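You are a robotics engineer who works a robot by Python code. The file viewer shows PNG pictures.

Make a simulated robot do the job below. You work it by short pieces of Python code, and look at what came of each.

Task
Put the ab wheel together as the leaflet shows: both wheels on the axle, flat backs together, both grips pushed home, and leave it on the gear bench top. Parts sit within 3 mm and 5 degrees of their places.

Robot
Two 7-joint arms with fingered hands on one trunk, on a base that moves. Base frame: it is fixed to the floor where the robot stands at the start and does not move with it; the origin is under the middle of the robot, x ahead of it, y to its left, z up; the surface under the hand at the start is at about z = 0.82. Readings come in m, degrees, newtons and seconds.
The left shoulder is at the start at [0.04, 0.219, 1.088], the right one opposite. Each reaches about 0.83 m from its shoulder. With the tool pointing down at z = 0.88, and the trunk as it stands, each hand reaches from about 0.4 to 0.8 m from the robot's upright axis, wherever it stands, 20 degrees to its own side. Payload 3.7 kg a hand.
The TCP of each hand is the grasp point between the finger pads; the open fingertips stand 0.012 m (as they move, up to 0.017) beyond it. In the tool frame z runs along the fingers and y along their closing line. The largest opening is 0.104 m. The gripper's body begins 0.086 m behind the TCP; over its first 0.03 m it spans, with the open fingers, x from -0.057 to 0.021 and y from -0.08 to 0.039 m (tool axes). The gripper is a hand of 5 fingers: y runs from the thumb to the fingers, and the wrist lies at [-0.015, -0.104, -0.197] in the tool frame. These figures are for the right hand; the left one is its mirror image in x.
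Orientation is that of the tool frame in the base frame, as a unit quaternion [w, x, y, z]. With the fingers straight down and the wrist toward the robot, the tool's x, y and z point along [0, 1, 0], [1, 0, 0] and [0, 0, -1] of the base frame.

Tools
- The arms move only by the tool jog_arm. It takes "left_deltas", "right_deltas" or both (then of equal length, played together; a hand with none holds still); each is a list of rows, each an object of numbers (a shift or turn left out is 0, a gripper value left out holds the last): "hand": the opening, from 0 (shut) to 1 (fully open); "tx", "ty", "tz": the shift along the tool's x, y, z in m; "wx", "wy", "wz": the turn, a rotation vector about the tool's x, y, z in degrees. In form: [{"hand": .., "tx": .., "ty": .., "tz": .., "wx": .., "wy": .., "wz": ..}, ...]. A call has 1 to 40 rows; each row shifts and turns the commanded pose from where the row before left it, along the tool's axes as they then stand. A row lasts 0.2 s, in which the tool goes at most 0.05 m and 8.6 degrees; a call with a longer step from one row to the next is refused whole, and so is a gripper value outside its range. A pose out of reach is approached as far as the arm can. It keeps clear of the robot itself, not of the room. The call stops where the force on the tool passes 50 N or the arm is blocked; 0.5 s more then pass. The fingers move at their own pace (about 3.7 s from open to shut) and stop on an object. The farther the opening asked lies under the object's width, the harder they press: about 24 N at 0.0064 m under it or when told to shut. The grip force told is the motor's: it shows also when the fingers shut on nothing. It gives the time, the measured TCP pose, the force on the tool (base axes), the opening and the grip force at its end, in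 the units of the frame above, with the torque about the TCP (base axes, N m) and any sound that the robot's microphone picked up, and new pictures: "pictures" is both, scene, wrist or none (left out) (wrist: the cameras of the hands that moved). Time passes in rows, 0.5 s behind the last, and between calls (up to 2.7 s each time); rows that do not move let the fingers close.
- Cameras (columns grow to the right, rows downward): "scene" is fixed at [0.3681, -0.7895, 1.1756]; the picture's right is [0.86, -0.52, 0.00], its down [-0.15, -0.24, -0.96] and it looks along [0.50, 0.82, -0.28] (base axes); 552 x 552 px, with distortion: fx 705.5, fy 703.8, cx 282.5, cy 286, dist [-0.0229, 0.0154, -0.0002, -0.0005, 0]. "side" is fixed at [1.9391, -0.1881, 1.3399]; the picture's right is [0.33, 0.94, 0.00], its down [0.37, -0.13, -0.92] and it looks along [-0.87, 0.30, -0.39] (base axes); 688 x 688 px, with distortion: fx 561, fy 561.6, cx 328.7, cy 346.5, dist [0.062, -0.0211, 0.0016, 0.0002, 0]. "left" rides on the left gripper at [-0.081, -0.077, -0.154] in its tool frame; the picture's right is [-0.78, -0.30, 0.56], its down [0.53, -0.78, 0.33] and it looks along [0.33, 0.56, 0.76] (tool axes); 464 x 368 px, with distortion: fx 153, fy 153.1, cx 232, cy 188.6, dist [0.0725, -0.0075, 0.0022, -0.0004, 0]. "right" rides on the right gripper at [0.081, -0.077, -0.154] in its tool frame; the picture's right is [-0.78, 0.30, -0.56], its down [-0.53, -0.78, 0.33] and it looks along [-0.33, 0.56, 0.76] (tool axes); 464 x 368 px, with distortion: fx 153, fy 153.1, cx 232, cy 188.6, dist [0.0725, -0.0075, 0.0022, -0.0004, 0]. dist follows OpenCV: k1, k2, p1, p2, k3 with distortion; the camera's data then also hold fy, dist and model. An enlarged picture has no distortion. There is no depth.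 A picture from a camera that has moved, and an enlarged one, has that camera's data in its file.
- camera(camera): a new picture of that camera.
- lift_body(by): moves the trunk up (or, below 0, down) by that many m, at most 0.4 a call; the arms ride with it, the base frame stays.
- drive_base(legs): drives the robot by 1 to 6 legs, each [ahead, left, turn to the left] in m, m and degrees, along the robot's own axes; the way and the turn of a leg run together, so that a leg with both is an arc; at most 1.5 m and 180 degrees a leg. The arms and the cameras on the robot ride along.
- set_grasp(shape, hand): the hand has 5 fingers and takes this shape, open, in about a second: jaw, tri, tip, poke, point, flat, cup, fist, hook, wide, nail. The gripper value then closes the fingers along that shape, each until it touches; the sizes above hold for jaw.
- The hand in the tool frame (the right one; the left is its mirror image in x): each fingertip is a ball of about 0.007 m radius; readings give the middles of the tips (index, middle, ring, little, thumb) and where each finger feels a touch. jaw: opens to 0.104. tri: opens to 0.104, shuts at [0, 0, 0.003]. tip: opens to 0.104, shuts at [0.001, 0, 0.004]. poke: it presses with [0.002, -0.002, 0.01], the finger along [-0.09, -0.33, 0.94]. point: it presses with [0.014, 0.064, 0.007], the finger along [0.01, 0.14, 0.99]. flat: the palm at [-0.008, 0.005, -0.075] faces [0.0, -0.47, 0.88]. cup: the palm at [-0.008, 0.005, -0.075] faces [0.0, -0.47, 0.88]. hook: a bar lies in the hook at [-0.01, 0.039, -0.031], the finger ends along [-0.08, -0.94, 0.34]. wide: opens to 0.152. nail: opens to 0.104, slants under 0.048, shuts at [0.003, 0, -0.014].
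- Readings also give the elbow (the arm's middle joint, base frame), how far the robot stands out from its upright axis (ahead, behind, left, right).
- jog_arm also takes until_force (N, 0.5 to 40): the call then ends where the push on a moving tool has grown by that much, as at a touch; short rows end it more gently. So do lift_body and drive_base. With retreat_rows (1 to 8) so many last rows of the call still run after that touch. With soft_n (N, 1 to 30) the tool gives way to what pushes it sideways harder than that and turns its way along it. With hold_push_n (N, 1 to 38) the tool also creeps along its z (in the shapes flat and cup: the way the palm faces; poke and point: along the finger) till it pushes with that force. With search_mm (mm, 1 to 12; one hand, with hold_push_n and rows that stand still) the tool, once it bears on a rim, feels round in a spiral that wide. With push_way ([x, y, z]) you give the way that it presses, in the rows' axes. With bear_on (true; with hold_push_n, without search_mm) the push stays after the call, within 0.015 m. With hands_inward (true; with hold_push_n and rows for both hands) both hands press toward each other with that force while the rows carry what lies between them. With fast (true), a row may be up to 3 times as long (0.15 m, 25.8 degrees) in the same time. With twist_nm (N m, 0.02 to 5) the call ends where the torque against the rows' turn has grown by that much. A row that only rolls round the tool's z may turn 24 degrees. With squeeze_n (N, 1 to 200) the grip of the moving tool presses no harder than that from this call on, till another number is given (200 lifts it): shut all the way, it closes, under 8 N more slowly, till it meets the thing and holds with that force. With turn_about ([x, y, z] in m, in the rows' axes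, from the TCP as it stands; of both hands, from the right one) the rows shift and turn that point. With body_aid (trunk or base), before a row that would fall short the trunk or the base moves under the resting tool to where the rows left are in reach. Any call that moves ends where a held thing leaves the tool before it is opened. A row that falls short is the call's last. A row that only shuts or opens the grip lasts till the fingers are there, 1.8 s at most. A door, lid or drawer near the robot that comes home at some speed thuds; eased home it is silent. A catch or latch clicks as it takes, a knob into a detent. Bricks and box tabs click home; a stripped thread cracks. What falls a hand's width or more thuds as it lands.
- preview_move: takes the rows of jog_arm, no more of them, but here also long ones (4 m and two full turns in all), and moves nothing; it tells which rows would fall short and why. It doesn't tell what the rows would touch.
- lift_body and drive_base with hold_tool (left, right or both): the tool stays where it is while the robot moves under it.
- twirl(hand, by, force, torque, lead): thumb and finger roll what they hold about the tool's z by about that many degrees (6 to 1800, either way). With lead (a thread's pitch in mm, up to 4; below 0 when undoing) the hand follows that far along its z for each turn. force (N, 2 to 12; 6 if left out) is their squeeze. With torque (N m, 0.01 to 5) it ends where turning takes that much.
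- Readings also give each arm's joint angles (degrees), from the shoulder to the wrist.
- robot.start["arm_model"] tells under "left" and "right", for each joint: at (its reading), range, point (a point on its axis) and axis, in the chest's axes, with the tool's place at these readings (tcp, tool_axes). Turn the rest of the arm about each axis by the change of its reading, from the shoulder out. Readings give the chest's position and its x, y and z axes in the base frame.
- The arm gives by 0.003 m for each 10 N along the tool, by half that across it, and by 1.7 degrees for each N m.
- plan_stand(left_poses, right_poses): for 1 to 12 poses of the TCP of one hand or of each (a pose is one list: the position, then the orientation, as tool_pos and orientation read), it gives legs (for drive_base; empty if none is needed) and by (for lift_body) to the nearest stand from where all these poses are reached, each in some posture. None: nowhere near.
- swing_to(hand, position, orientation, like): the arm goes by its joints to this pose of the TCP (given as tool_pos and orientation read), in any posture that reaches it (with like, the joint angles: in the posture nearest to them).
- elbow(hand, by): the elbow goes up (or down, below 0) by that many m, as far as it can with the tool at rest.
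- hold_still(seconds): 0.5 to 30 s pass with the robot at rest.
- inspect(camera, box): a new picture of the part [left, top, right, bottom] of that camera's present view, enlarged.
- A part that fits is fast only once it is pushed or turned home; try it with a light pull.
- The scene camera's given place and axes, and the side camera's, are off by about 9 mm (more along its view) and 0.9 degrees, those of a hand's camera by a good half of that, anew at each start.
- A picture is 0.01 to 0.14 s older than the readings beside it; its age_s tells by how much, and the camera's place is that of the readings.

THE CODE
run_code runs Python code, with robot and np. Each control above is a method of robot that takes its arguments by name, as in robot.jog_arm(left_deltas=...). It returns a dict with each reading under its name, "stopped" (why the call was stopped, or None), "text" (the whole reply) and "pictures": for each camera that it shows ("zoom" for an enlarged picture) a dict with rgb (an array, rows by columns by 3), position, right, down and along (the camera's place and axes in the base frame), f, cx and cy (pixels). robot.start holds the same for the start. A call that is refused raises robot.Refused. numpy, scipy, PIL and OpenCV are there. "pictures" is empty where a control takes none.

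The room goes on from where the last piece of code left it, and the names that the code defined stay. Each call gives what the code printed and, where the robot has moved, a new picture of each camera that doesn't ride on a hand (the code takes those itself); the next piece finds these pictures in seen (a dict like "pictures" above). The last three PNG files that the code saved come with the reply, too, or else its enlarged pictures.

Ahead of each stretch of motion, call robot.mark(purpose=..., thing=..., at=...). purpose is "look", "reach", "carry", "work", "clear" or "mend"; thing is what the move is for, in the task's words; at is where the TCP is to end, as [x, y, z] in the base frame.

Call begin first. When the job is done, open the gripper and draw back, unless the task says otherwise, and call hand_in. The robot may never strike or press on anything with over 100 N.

Request:
begin()

```text
The code runs in /workdir/runs/start0.
time_s: 0.0
left_tool_pos: [0.4131, 0.2333, 1.0832]
left_orientation: [0.0, 0.707, 0.707, 0.0]
left_wrist_force: [-0.7, 1.2, 0.1]
left_ft_torque: [0.0, -0.02, 0.0]
left_width: 0.1036
left_finger_force: 0.1
left_shape: jaw
left_fingertips: [[-0.0057, 0.0578, 0.0035], [0.0118, 0.0589, 0.0042], [0.0277, 0.0593, -0.0002], [0.043, 0.0568, -0.0195], [0.0007, -0.0592, 0.0015]]
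left_joint angles: [91.0, 55.1, -47.5, 122.4, 78.8, -110.0, 57.9]
left_elbow: [0.2329, 0.4699, 1.1052]
right_tool_pos: [0.5791, -0.1285, 0.9966]
right_orientation: [0.0, 0.707, 0.707, -0.001]
right_wrist_force: [-0.1, 0.2, 0.2]
right_ft_torque: [0.0, -0.02, 0.01]
right_width: 0.1039
right_finger_force: 0.1
right_shape: jaw
right_fingertips: [[0.0053, 0.0578, 0.0031], [-0.0113, 0.0597, 0.0039], [-0.0281, 0.059, 0.0004], [-0.0433, 0.0561, -0.0187], [-0.0002, -0.0585, 0.0015]]
right_joint angles: [84.4, 30.0, -61.3, 91.9, -125.9, 94.2, -128.9]
right_elbow: [0.3246, -0.3635, 1.0705]
trunk travel left (down, up): [-0.326, 0.146]
robot x, y, heading: [0.0007, -0.0025, -0.1]
stands out: [0.657, 0.386, 0.548, 0.439]
chest position: [0.0029, 0.0011, 1.0872]
chest axes: [[1.0, 0.0, -0.002], [0.0, 1.0, -0.0006], [0.002, 0.0006, 1.0]]
at 0 s; pictures: scene, side
```

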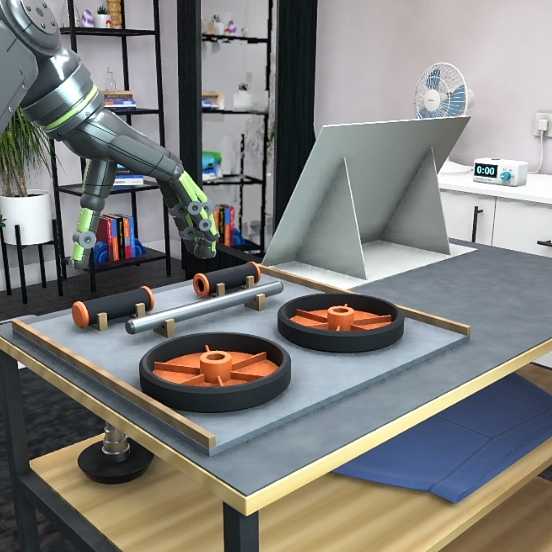

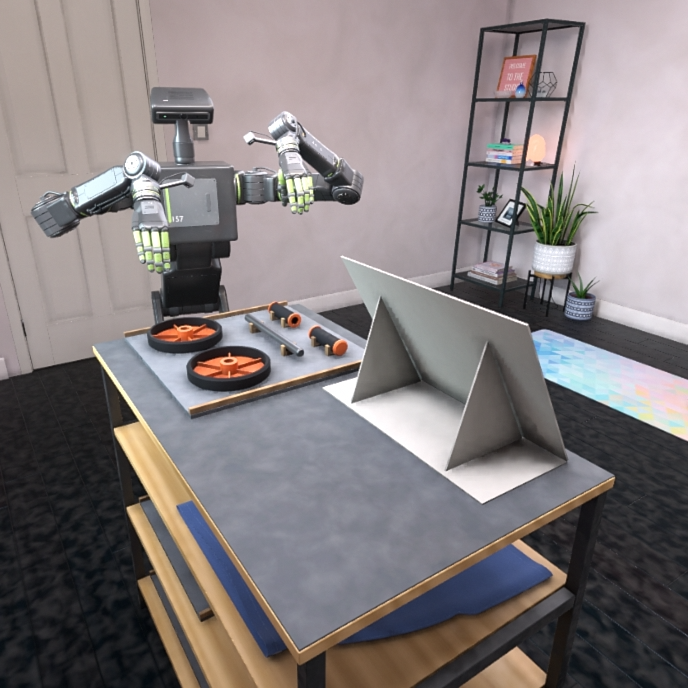

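```python
from PIL import Image
import json
def save(p,name,scale=1):
    im=Image.fromarray(np.asarray(p['rgb']).astype(np.uint8))
    if scale!=1: im=im.resize((int(im.width*scale),int(im.height*scale)),Image.LANCZOS)
    im.save(name)
print(robot.start.keys())
print(robot.start['arm_model'])
for c in ['left','right']:
    r=robot.camera(camera=c)
    p=r['pictures'][c]
    print({k:v for k,v in p.items() if k!='rgb'})
    save(p,c+'.png',2)
```

```text
dict_keys(['stopped', 'text', 'time_s', 'left_tool_pos', 'left_orientation', 'left_wrist_force', 'left_ft_torque', 'left_width', 'left_finger_force', 'left_shape', 'left_fingertips', 'left_joint angles', 'left_elbow', 'right_tool_pos', 'right_orientation', 'right_wrist_force', 'right_ft_torque', 'right_width', 'right_finger_force', 'right_shape', 'right_fingertips', 'right_joint angles', 'right_elbow', 'trunk travel left (down, up)', 'robot x, y, heading', 'stands out', 'chest position', 'chest axes', 'pictures', 'arm_model'])
{'left': {'at': [91.04, 55.11, -47.51, 122.45, 78.82, -109.98, 57.89], 'range': [[-66.0, 170.0], [-23.0, 147.0], [-147.0, 147.0], [2.0, 144.0], [-164.0, 164.0], [-115.0, 115.0], [-172.0, 172.0]], 'point': [[0.0378, 0.1499, 0.0008], [0.0378, 0.2185, 0.0008], [0.0922, 0.2965, 0.0019], [0.231, 0.4702, 0.0184], [0.265, 0.4049, 0.0797], [0.3032, 0.2463, 0.1939], [0.3365, 0.2464, 0.1501]], 'axis': [[0.0, -1.0, -0.0006], [-0.0202, -0.0006, 0.9998], [-0.5719, -0.8202, -0.0121], [0.5688, -0.3859, -0.7263], [-0.1919, 0.7964, -0.5735], [-0.6743, -0.5316, -0.5126], [-0.6046, -0.0011, 0.7965]], 'slides': [False, False, False, False, False, False, False], 'tcp': [0.4084, 0.2316, -0.003], 'tool_axes': [[-0.0008, 1.0, 0.0008], [1.0, 0.0008, 0.0035], [0.0035, 0.0008, -1.0]]}, 'right': {'at': [84.35, 30.02, -61.35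, 91.85, -125.93, 94.22, -128.94], 'range': [[-66.0, 170.0], [-23.0, 147.0], [-147.0, 147.0], [2.0, 144.0], [-164.0, 164.0], [-115.0, 115.0], [-172.0, 172.0]], 'point': [[0.0378, -0.1513, 0.0006], [0.0378, -0.2198, 0.0005], [0.1198, -0.2674, -0.0074], [0.3208, -0.3633, -0.0173], [0.381, -0.3002, 0.0223], [0.4716, -0.1458, 0.1095], [0.5049, -0.1458, 0.0656]], 'axis': [[0.0, -1.0, -0.0006], [-0.0964, 0.0006, -0.9953], [0.8618, -0.5002, -0.0838], [-0.1541, -0.4157, 0.8963], [0.4551, 0.7753, 0.4379], [-0.6197, 0.6289, -0.4695], [0.6042, 0.0004, -0.7968]], 'slides': [False, False, False, False, False, False, False], 'tcp': [0.5767, -0.1307, -0.0875], 'tool_axes': [[0.0001, 1.0, 0.0007], [1.0, -0.0001, 0.003], [0.003, 0.0007, -1.0]]}}
{'position': array([0.3364, 0.1511, 1.2366]), 'right': array([-0.2955, -0.7764, -0.5567]), 'down': array([-0.7774,  0.5341, -0.3323]), 'along': array([ 0.5553,  0.3346, -0.7613]), 'f': 153.0, 'cx': 232.0, 'cy': 188.6, 'fy': 153.1, 'dist': array([ 0.0725, -0.0075,  0.0022, -0.0004,  0.    ]), 'model': 'radial', 'age_s': 0.018}
{'position': array([ 0.5035, -0.0479,  1.1534]), 'right': array([ 0.2965, -0.7746,  0.5586]), 'down': array([-0.7762, -0.5362, -0.3315]), 'along': array([ 0.5563, -0.3353, -0.7603]), 'f': 153.0, 'cx': 232.0, 'cy': 188.6, 'fy': 153.1, 'dist': array([ 0.0725, -0.0075,  0.0022, -0.0004,  0.    ]), 'model': 'radial', 'age_s': 0.016}
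at 0 s; pictures: left.png, right.png
```

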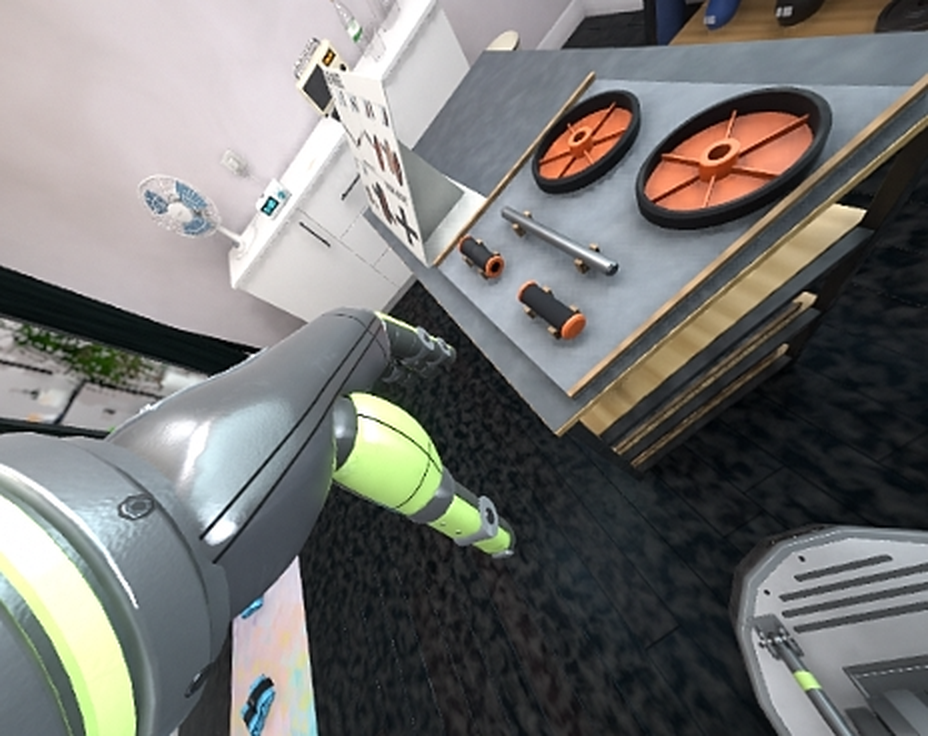

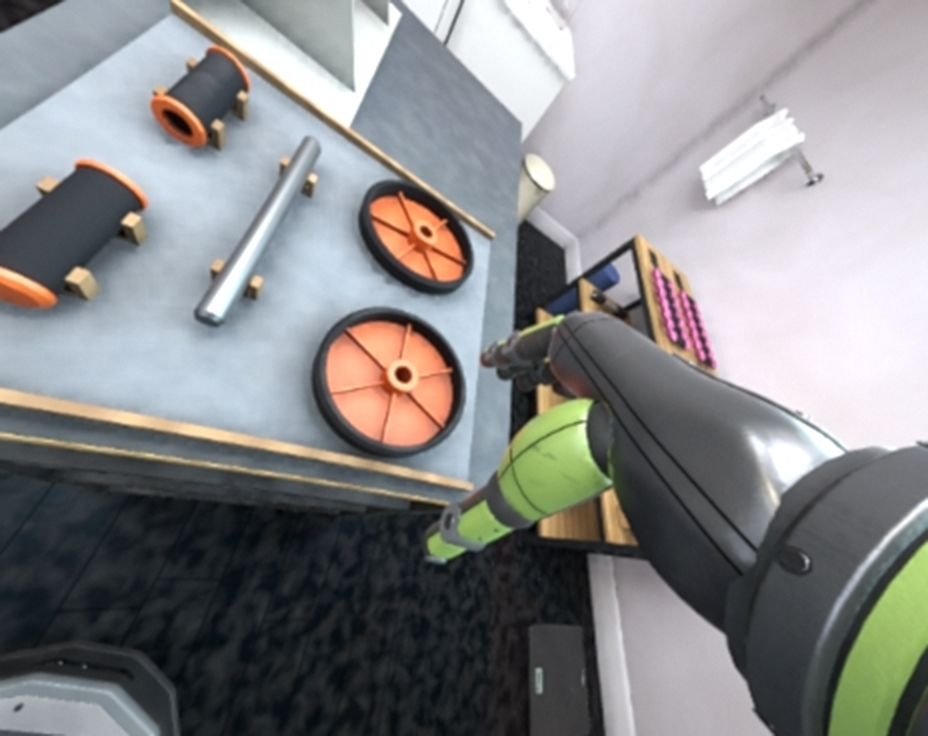

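```python
r=robot.inspect(camera='left',box=[145,25,255,135]); p=r['pictures']['zoom']; print({k:v for k,v in p.items() if k!='rgb'},p['rgb'].shape); save(p,'a.png',2); leaf0=p
r=robot.inspect(camera='scene',box=[50,200,310,460]); p=r['pictures']['zoom']; print({k:v for k,v in p.items() if k!='rgb'},p['rgb'].shape); save(p,'b.png',2)
r=robot.inspect(camera='side',box=[120,240,380,500]); p=r['pictures']['zoom']; print({k:v for k,v in p.items() if k!='rgb'},p['rgb'].shape); save(p,'c.png',1.5)
```

```text
{'position': array([0.3364, 0.1511, 1.2366]), 'right': array([-0.2955, -0.7764, -0.5567]), 'down': array([-0.7774,  0.5341, -0.3323]), 'along': array([ 0.5553,  0.3346, -0.7613]), 'f': 560.7, 'cx': 345.1, 'cy': 565.0, 'age_s': 0.018} (374, 464, 3)
{'position': array([ 0.3681, -0.7895,  1.1756]), 'right': array([ 0.8558, -0.5174,  0.    ]), 'down': array([-0.1471, -0.2433, -0.9587]), 'along': array([ 0.496 ,  0.8204, -0.2843]), 'f': 1490.0, 'cx': 493.0, 'cy': 182.3, 'age_s': 0.106} (552, 552, 3)
{'position': array([ 1.9391, -0.1881,  1.3399]), 'right': array([0.3304, 0.9438, 0.    ]), 'down': array([ 0.3653, -0.1279, -0.9221]), 'along': array([-0.8703,  0.3047, -0.387 ]), 'f': 1492.2, 'cx': 551.1, 'cy': 282.5, 'age_s': 0.104} (688, 688, 3)
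at 0 s; pictures: a.png, b.png, c.png
```

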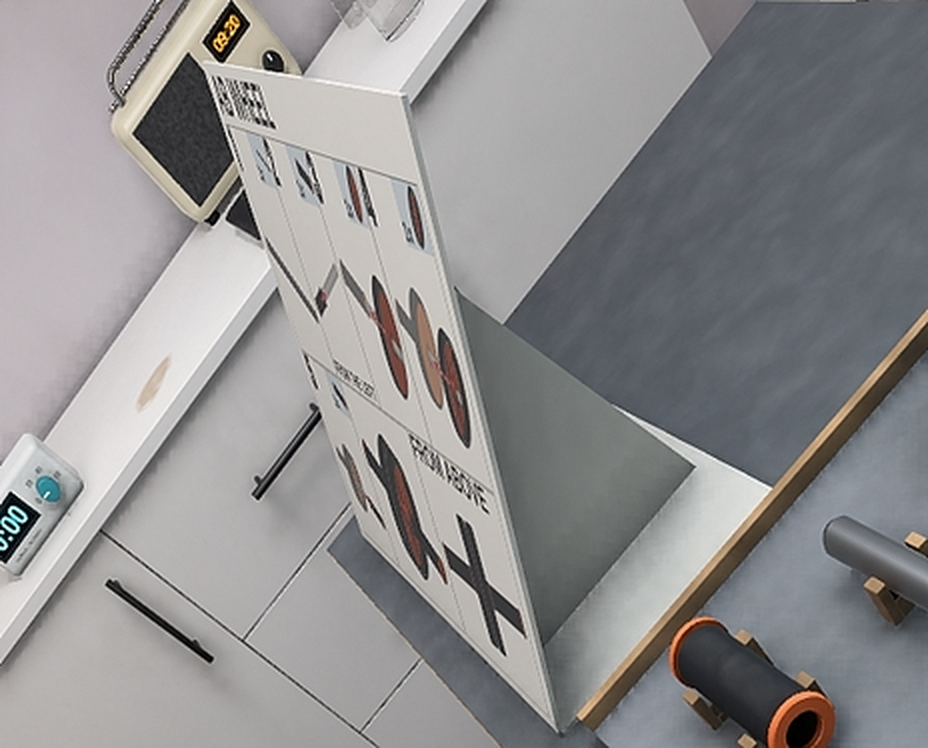

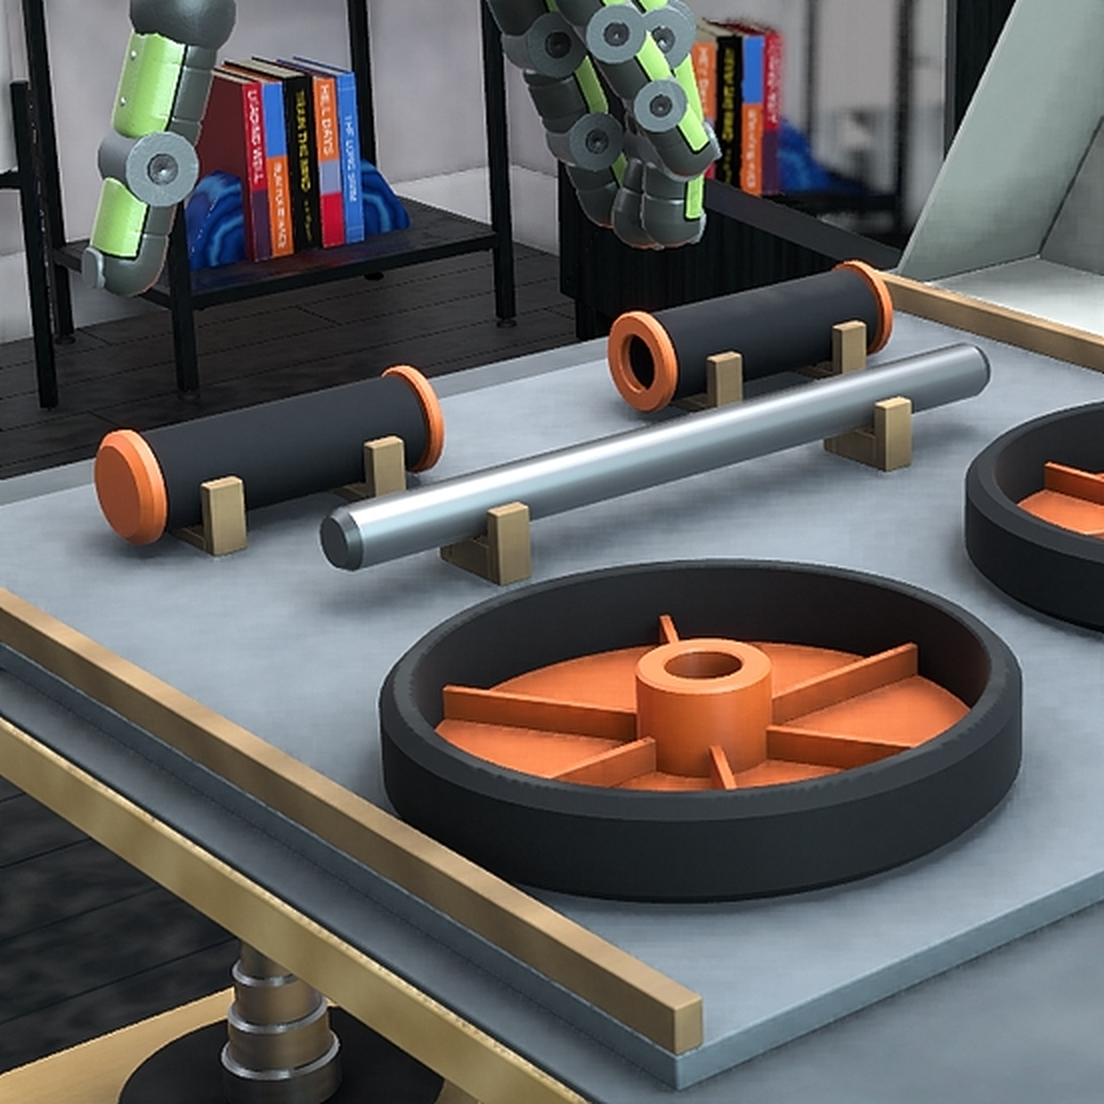

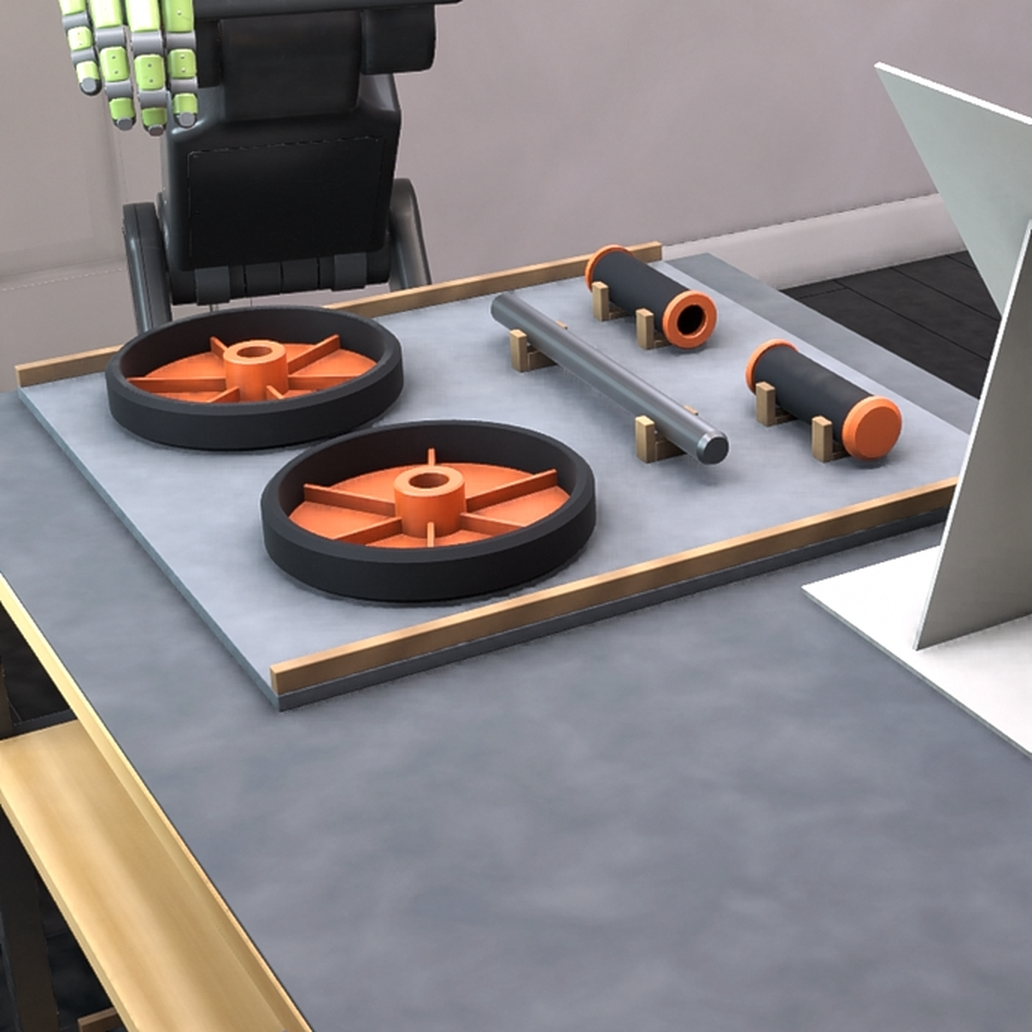

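```python
import cv2
def ray(p,u,v):
    if 'dist' in p and p.get('dist') is not None:
        K=np.array([[p['f'],0,p['cx']],[0,p.get('fy',p['f']),p['cy']],[0,0,1.]])
        x,y=cv2.undistortPointsIter(np.array([[[u,v]]],float),K,np.array(p['dist'],float),None,None,(3,100,1e-9))[0,0]
    else:
        x=(u-p['cx'])/p['f'];y=(v-p['cy'])/p['f']
    d=x*np.array(p['right'])+y*np.array(p['down'])+np.array(p['along'])
    return np.array(p['position'],float),d/np.linalg.norm(d)
def proj(p,X):
    X=np.atleast_2d(np.array(X,float))-np.array(p['position'])
    z=X@np.array(p['along']);x=X@np.array(p['right'])/z;y=X@np.array(p['down'])/z
    if p.get('dist') is not None:
        k1,k2,p1,p2,k3=p['dist'];r2=x*x+y*y;s=1+k1*r2+k2*r2**2+k3*r2**3
        x,y=x*s+2*p1*x*y+p2*(r2+2*x*x),y*s+p1*(r2+2*y*y)+2*p2*x*y
    return np.stack([p['cx']+p['f']*x,p['cy']+p.get('fy',p['f'])*y],1)
def onz(p,u,v,z):
    o,d=ray(p,u,v);return o+d*(z-o[2])/d[2]
def tri(rs):
    A=np.zeros((3,3));b=np.zeros(3)
    for o,d in rs:
        M=np.eye(3)-np.outer(d,d);A+=M;b+=M@o
    X=np.linalg.solve(A,b)
    return X,[round(float(np.linalg.norm(np.cross(X-o,d))),4) for o,d in rs]
# leaflet corners in leaf0 (2x picture): TL(204,62) TR(404,94) BR(562,734) BL(355,510)
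cs=np.array([[204,62],[404,94],[562,734],[358,512]],float)/2
W,H=1600,1100
Hm=cv2.getPerspectiveTransform(np.float32([[0,0],[W,0],[W,H],[0,H]]),np.float32(cs))
def Kof(p): return np.array([[p['f'],0,p['cx']],[0,p['f'],p['cy']],[0,0,1.]])
acc=np.zeros((H,W,3));n=np.zeros((H,W,1))
for box in [[155,28,215,78],[160,55,220,105],[165,88,225,138],[160,30,200,62],[165,55,205,87],[172,75,212,107],[178,100,218,132]]:
    p=robot.inspect(camera='left',box=box)['pictures']['zoom']
    print(p['f'],p['rgb'].shape)
    M=Kof(p)@np.linalg.inv(Kof(leaf0))@Hm
    im=cv2.warpPerspective(p['rgb'].astype(np.float32),M,(W,H),flags=cv2.INTER_CUBIC|cv2.WARP_INVERSE_MAP)
    m=cv2.warpPerspective(np.ones(p['rgb'].shape[:2],np.float32),M,(W,H),flags=cv2.INTER_LINEAR|cv2.WARP_INVERSE_MAP)
    m=cv2.erode((m>0.99).astype(np.uint8),np.ones((15,15)))[...,None]
    acc+=im*m;n+=m
Image.fromarray(np.clip(acc/np.maximum(n,1),0,255).astype(np.uint8)).save('leaf.png')
```

```text
1230.6 (374, 464, 3)
1217.4 (374, 464, 3)
1181.1 (374, 464, 3)
1853.2 (374, 464, 3)
1831.4 (374, 464, 3)
1817.1 (374, 464, 3)
1799.6 (374, 464, 3)
at 0 s; pictures: leaf.png
```

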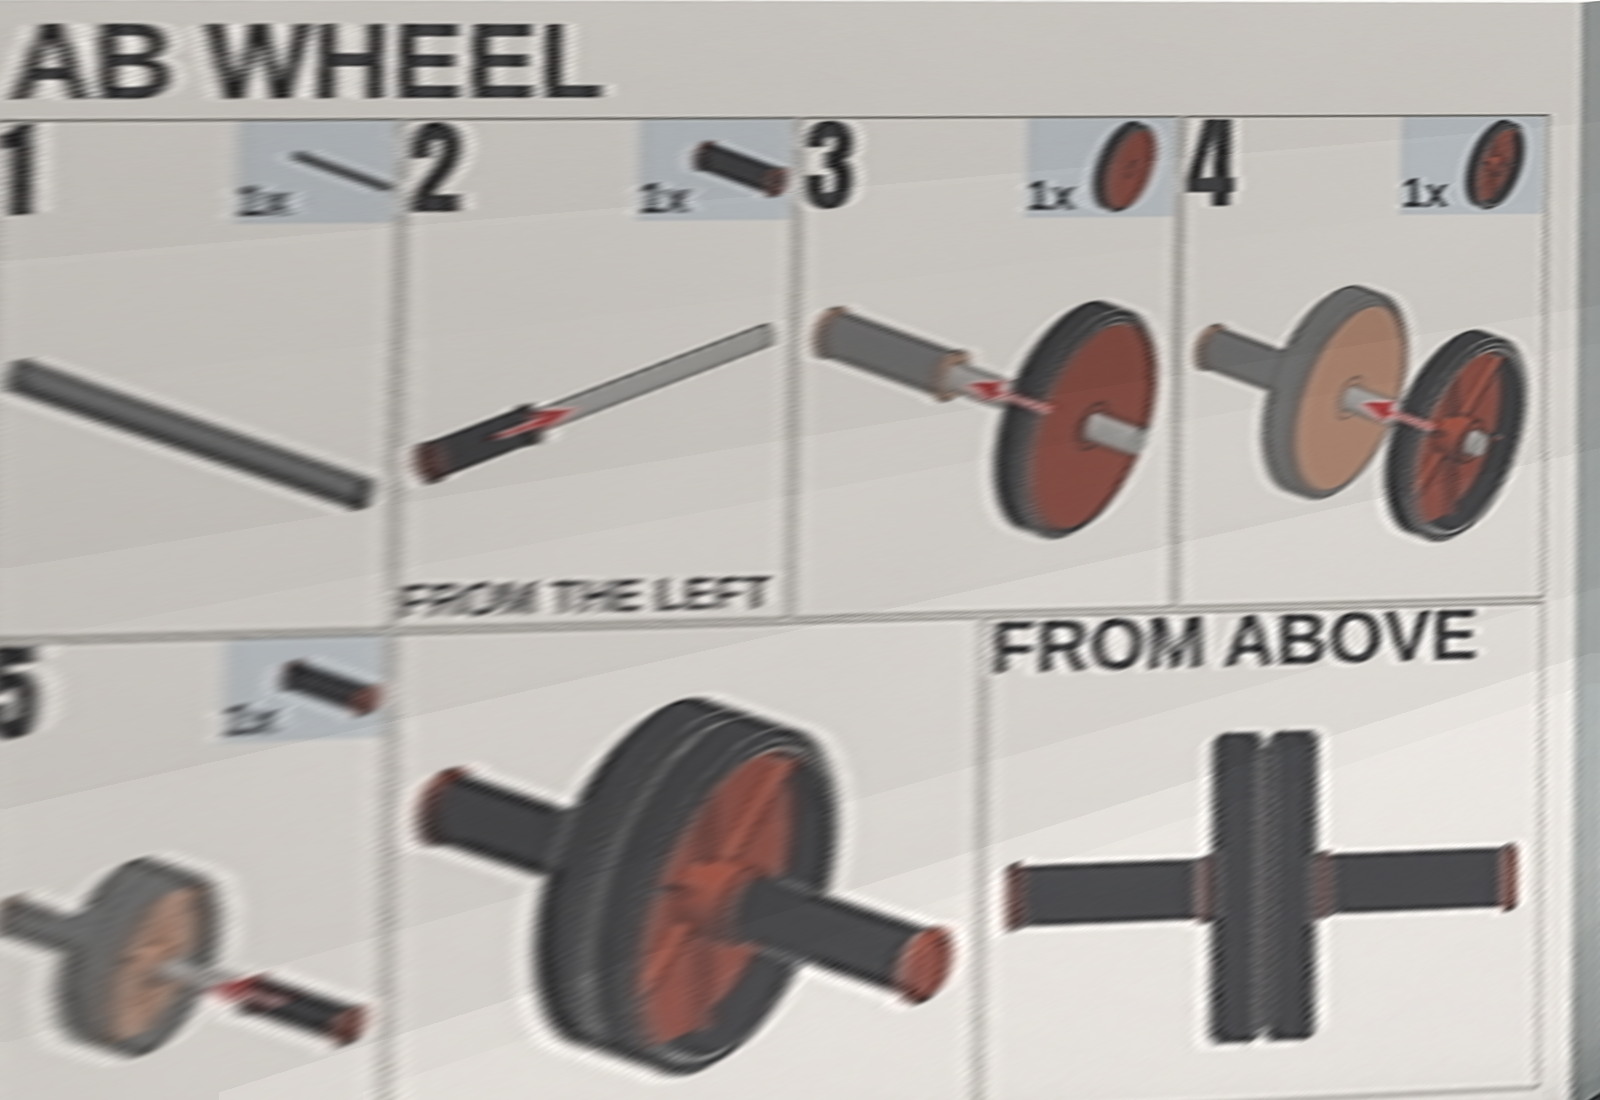

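```python
Z={}
def zoom(name,cam,box,scale=2,out=True):
    p=robot.inspect(camera=cam,box=box)['pictures']['zoom']; p['cam']=cam; Z[name]=p
    if out: save(p,name+'.png',scale)
    print(name,p['f'],p['cx'],p['cy'],p['rgb'].shape)
    return p
zoom('r1','right',[0,10,180,170],2.5)
zoom('r2','right',[140,80,260,240],2.5)
zoom('l1','left',[220,90,320,180],2.5)
```

```text
r1 383.8 549.1 417.2 (374, 464, 3)
r2 366.3 305.9 252.1 (374, 464, 3)
l1 652.0 74.0 409.9 (374, 464, 3)
at 0 s; pictures: r1.png, r2.png, l1.png
```

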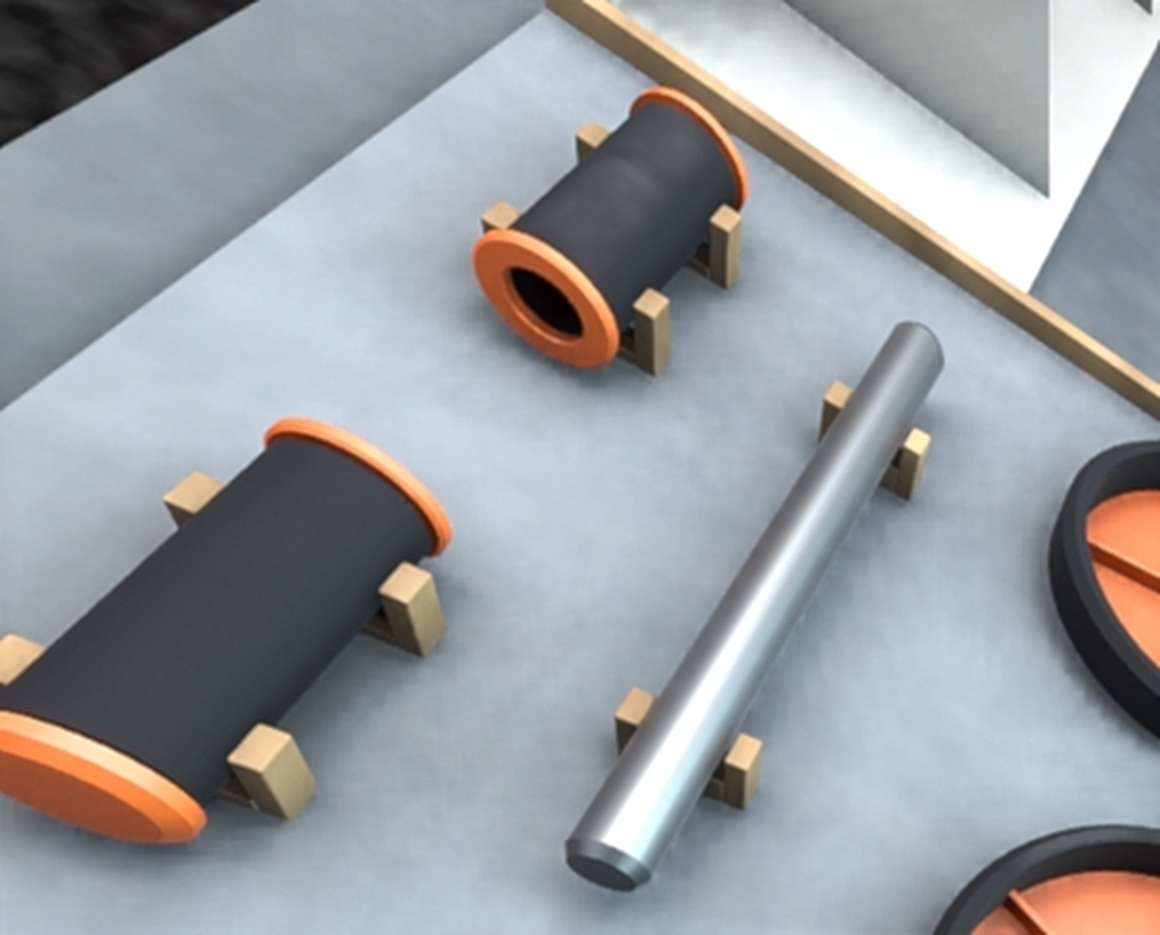

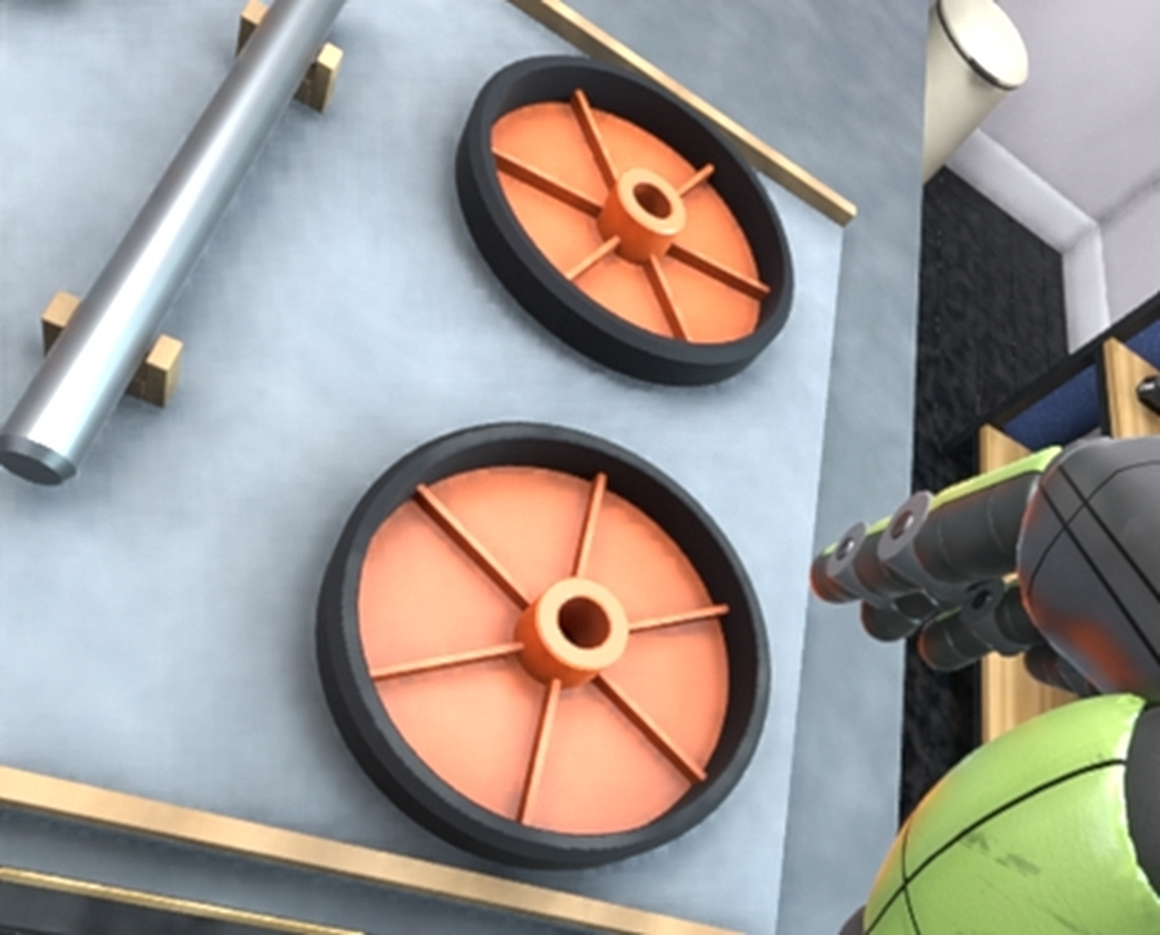

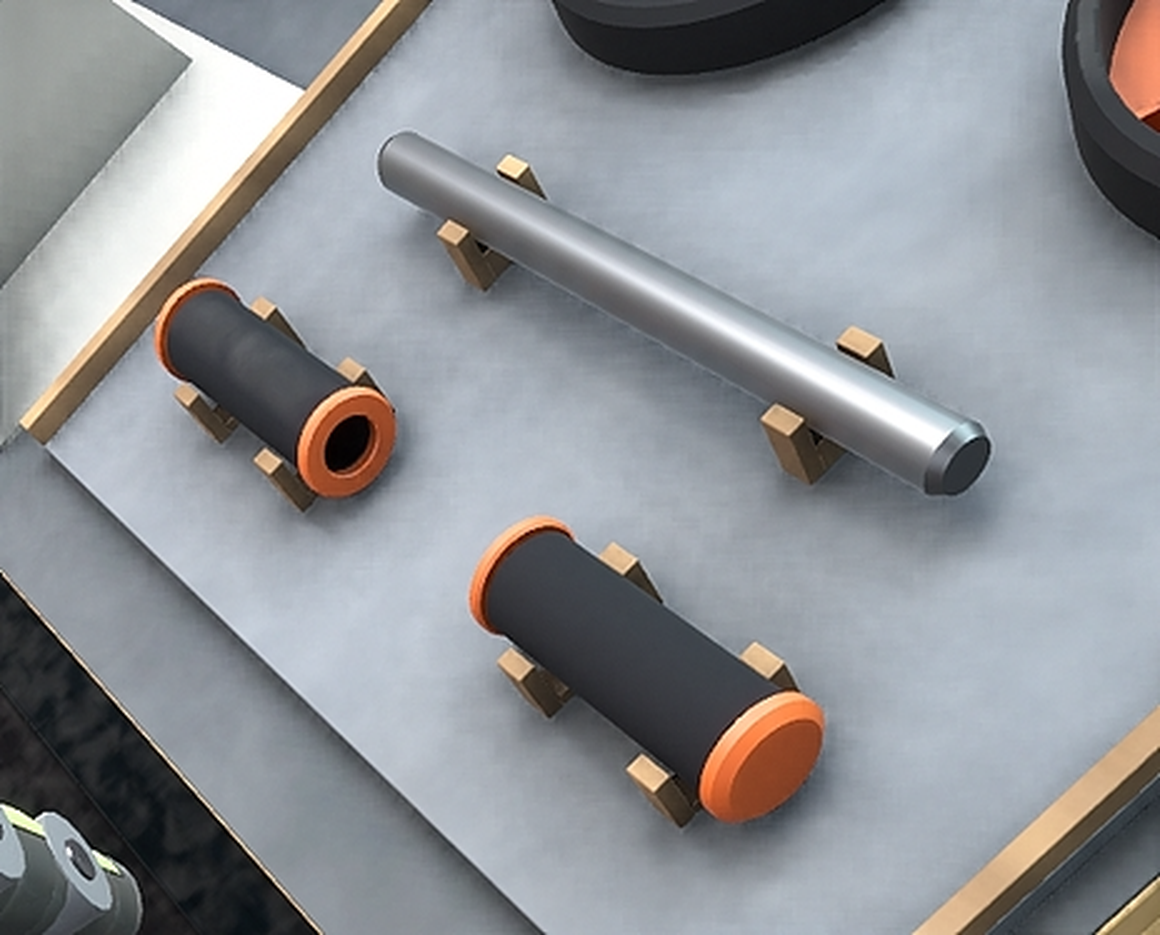

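```python
zoom('l2','left',[255,20,430,130],2.5)
zoom('s1','scene',[60,200,290,430],2)
zoom('d1','side',[235,270,355,390],1.6)
```

```text
l2 443.9 -62.9 495.2 (374, 464, 3)
s1 1684.9 533.2 206.3 (552, 552, 3)
d1 3219.6 537.0 438.7 (688, 688, 3)
at 0 s; pictures: l2.png, s1.png, d1.png
```

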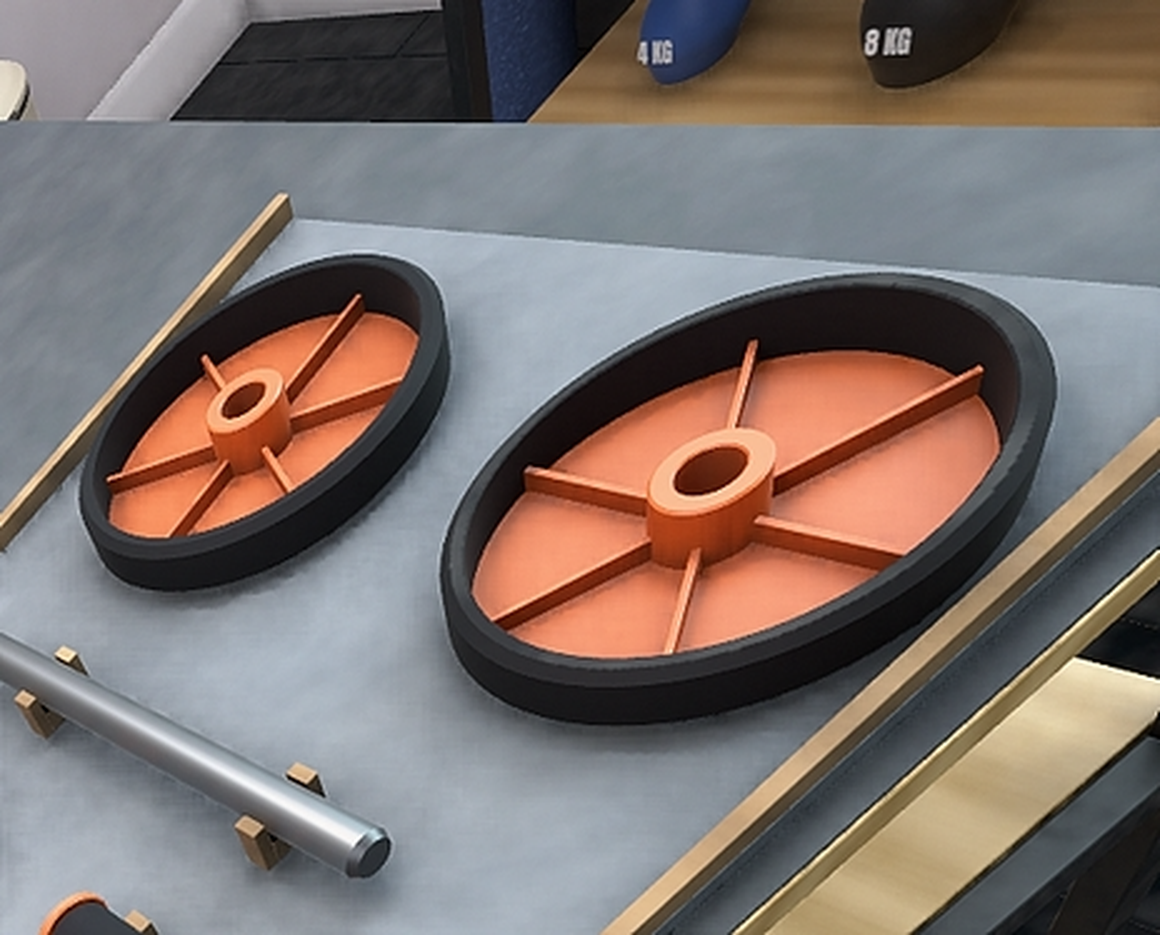

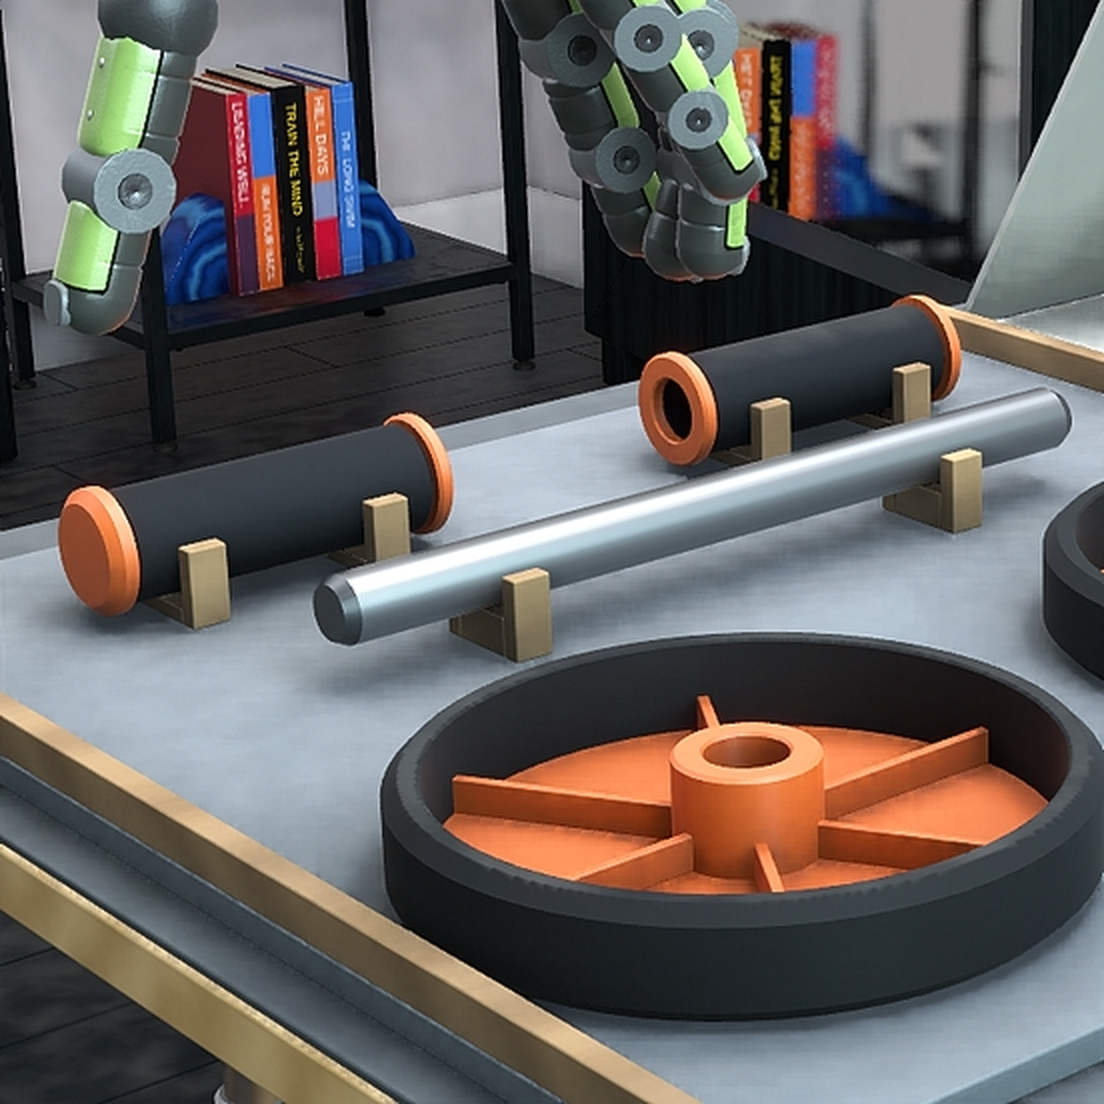

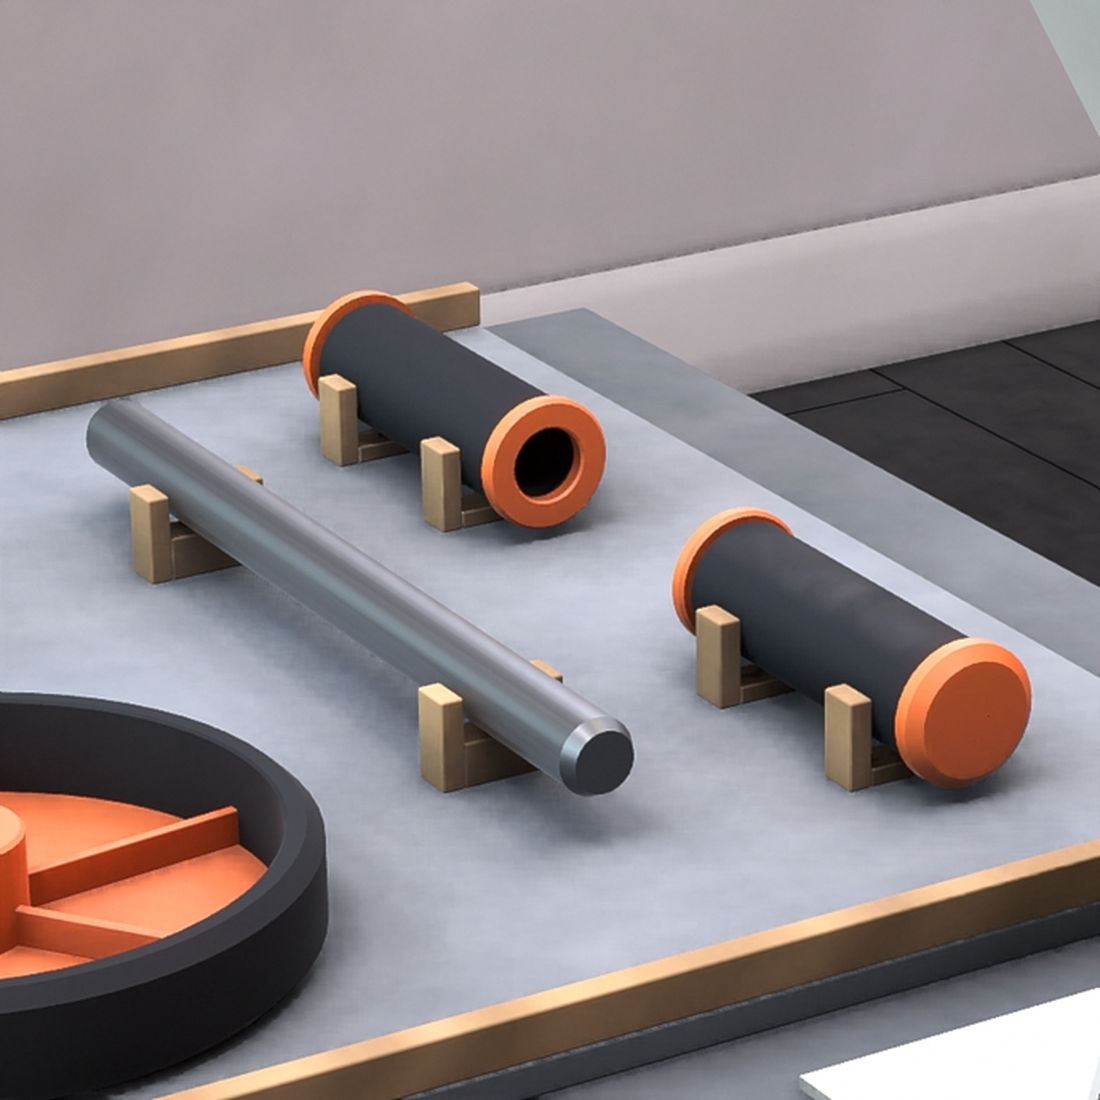

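```python
zoom('d2','side',[115,270,285,440],1.6)
zoom('s2','scene',[250,210,480,440],2)
zoom('d3','side',[120,100,330,310],1.6)
```

```text
d2 2276.9 862.7 309.7 (688, 688, 3)
s2 1684.2 78.2 182.2 (552, 552, 3)
d3 1852.3 683.5 806.9 (688, 688, 3)
at 0 s; pictures: d2.png, s2.png, d3.png
```

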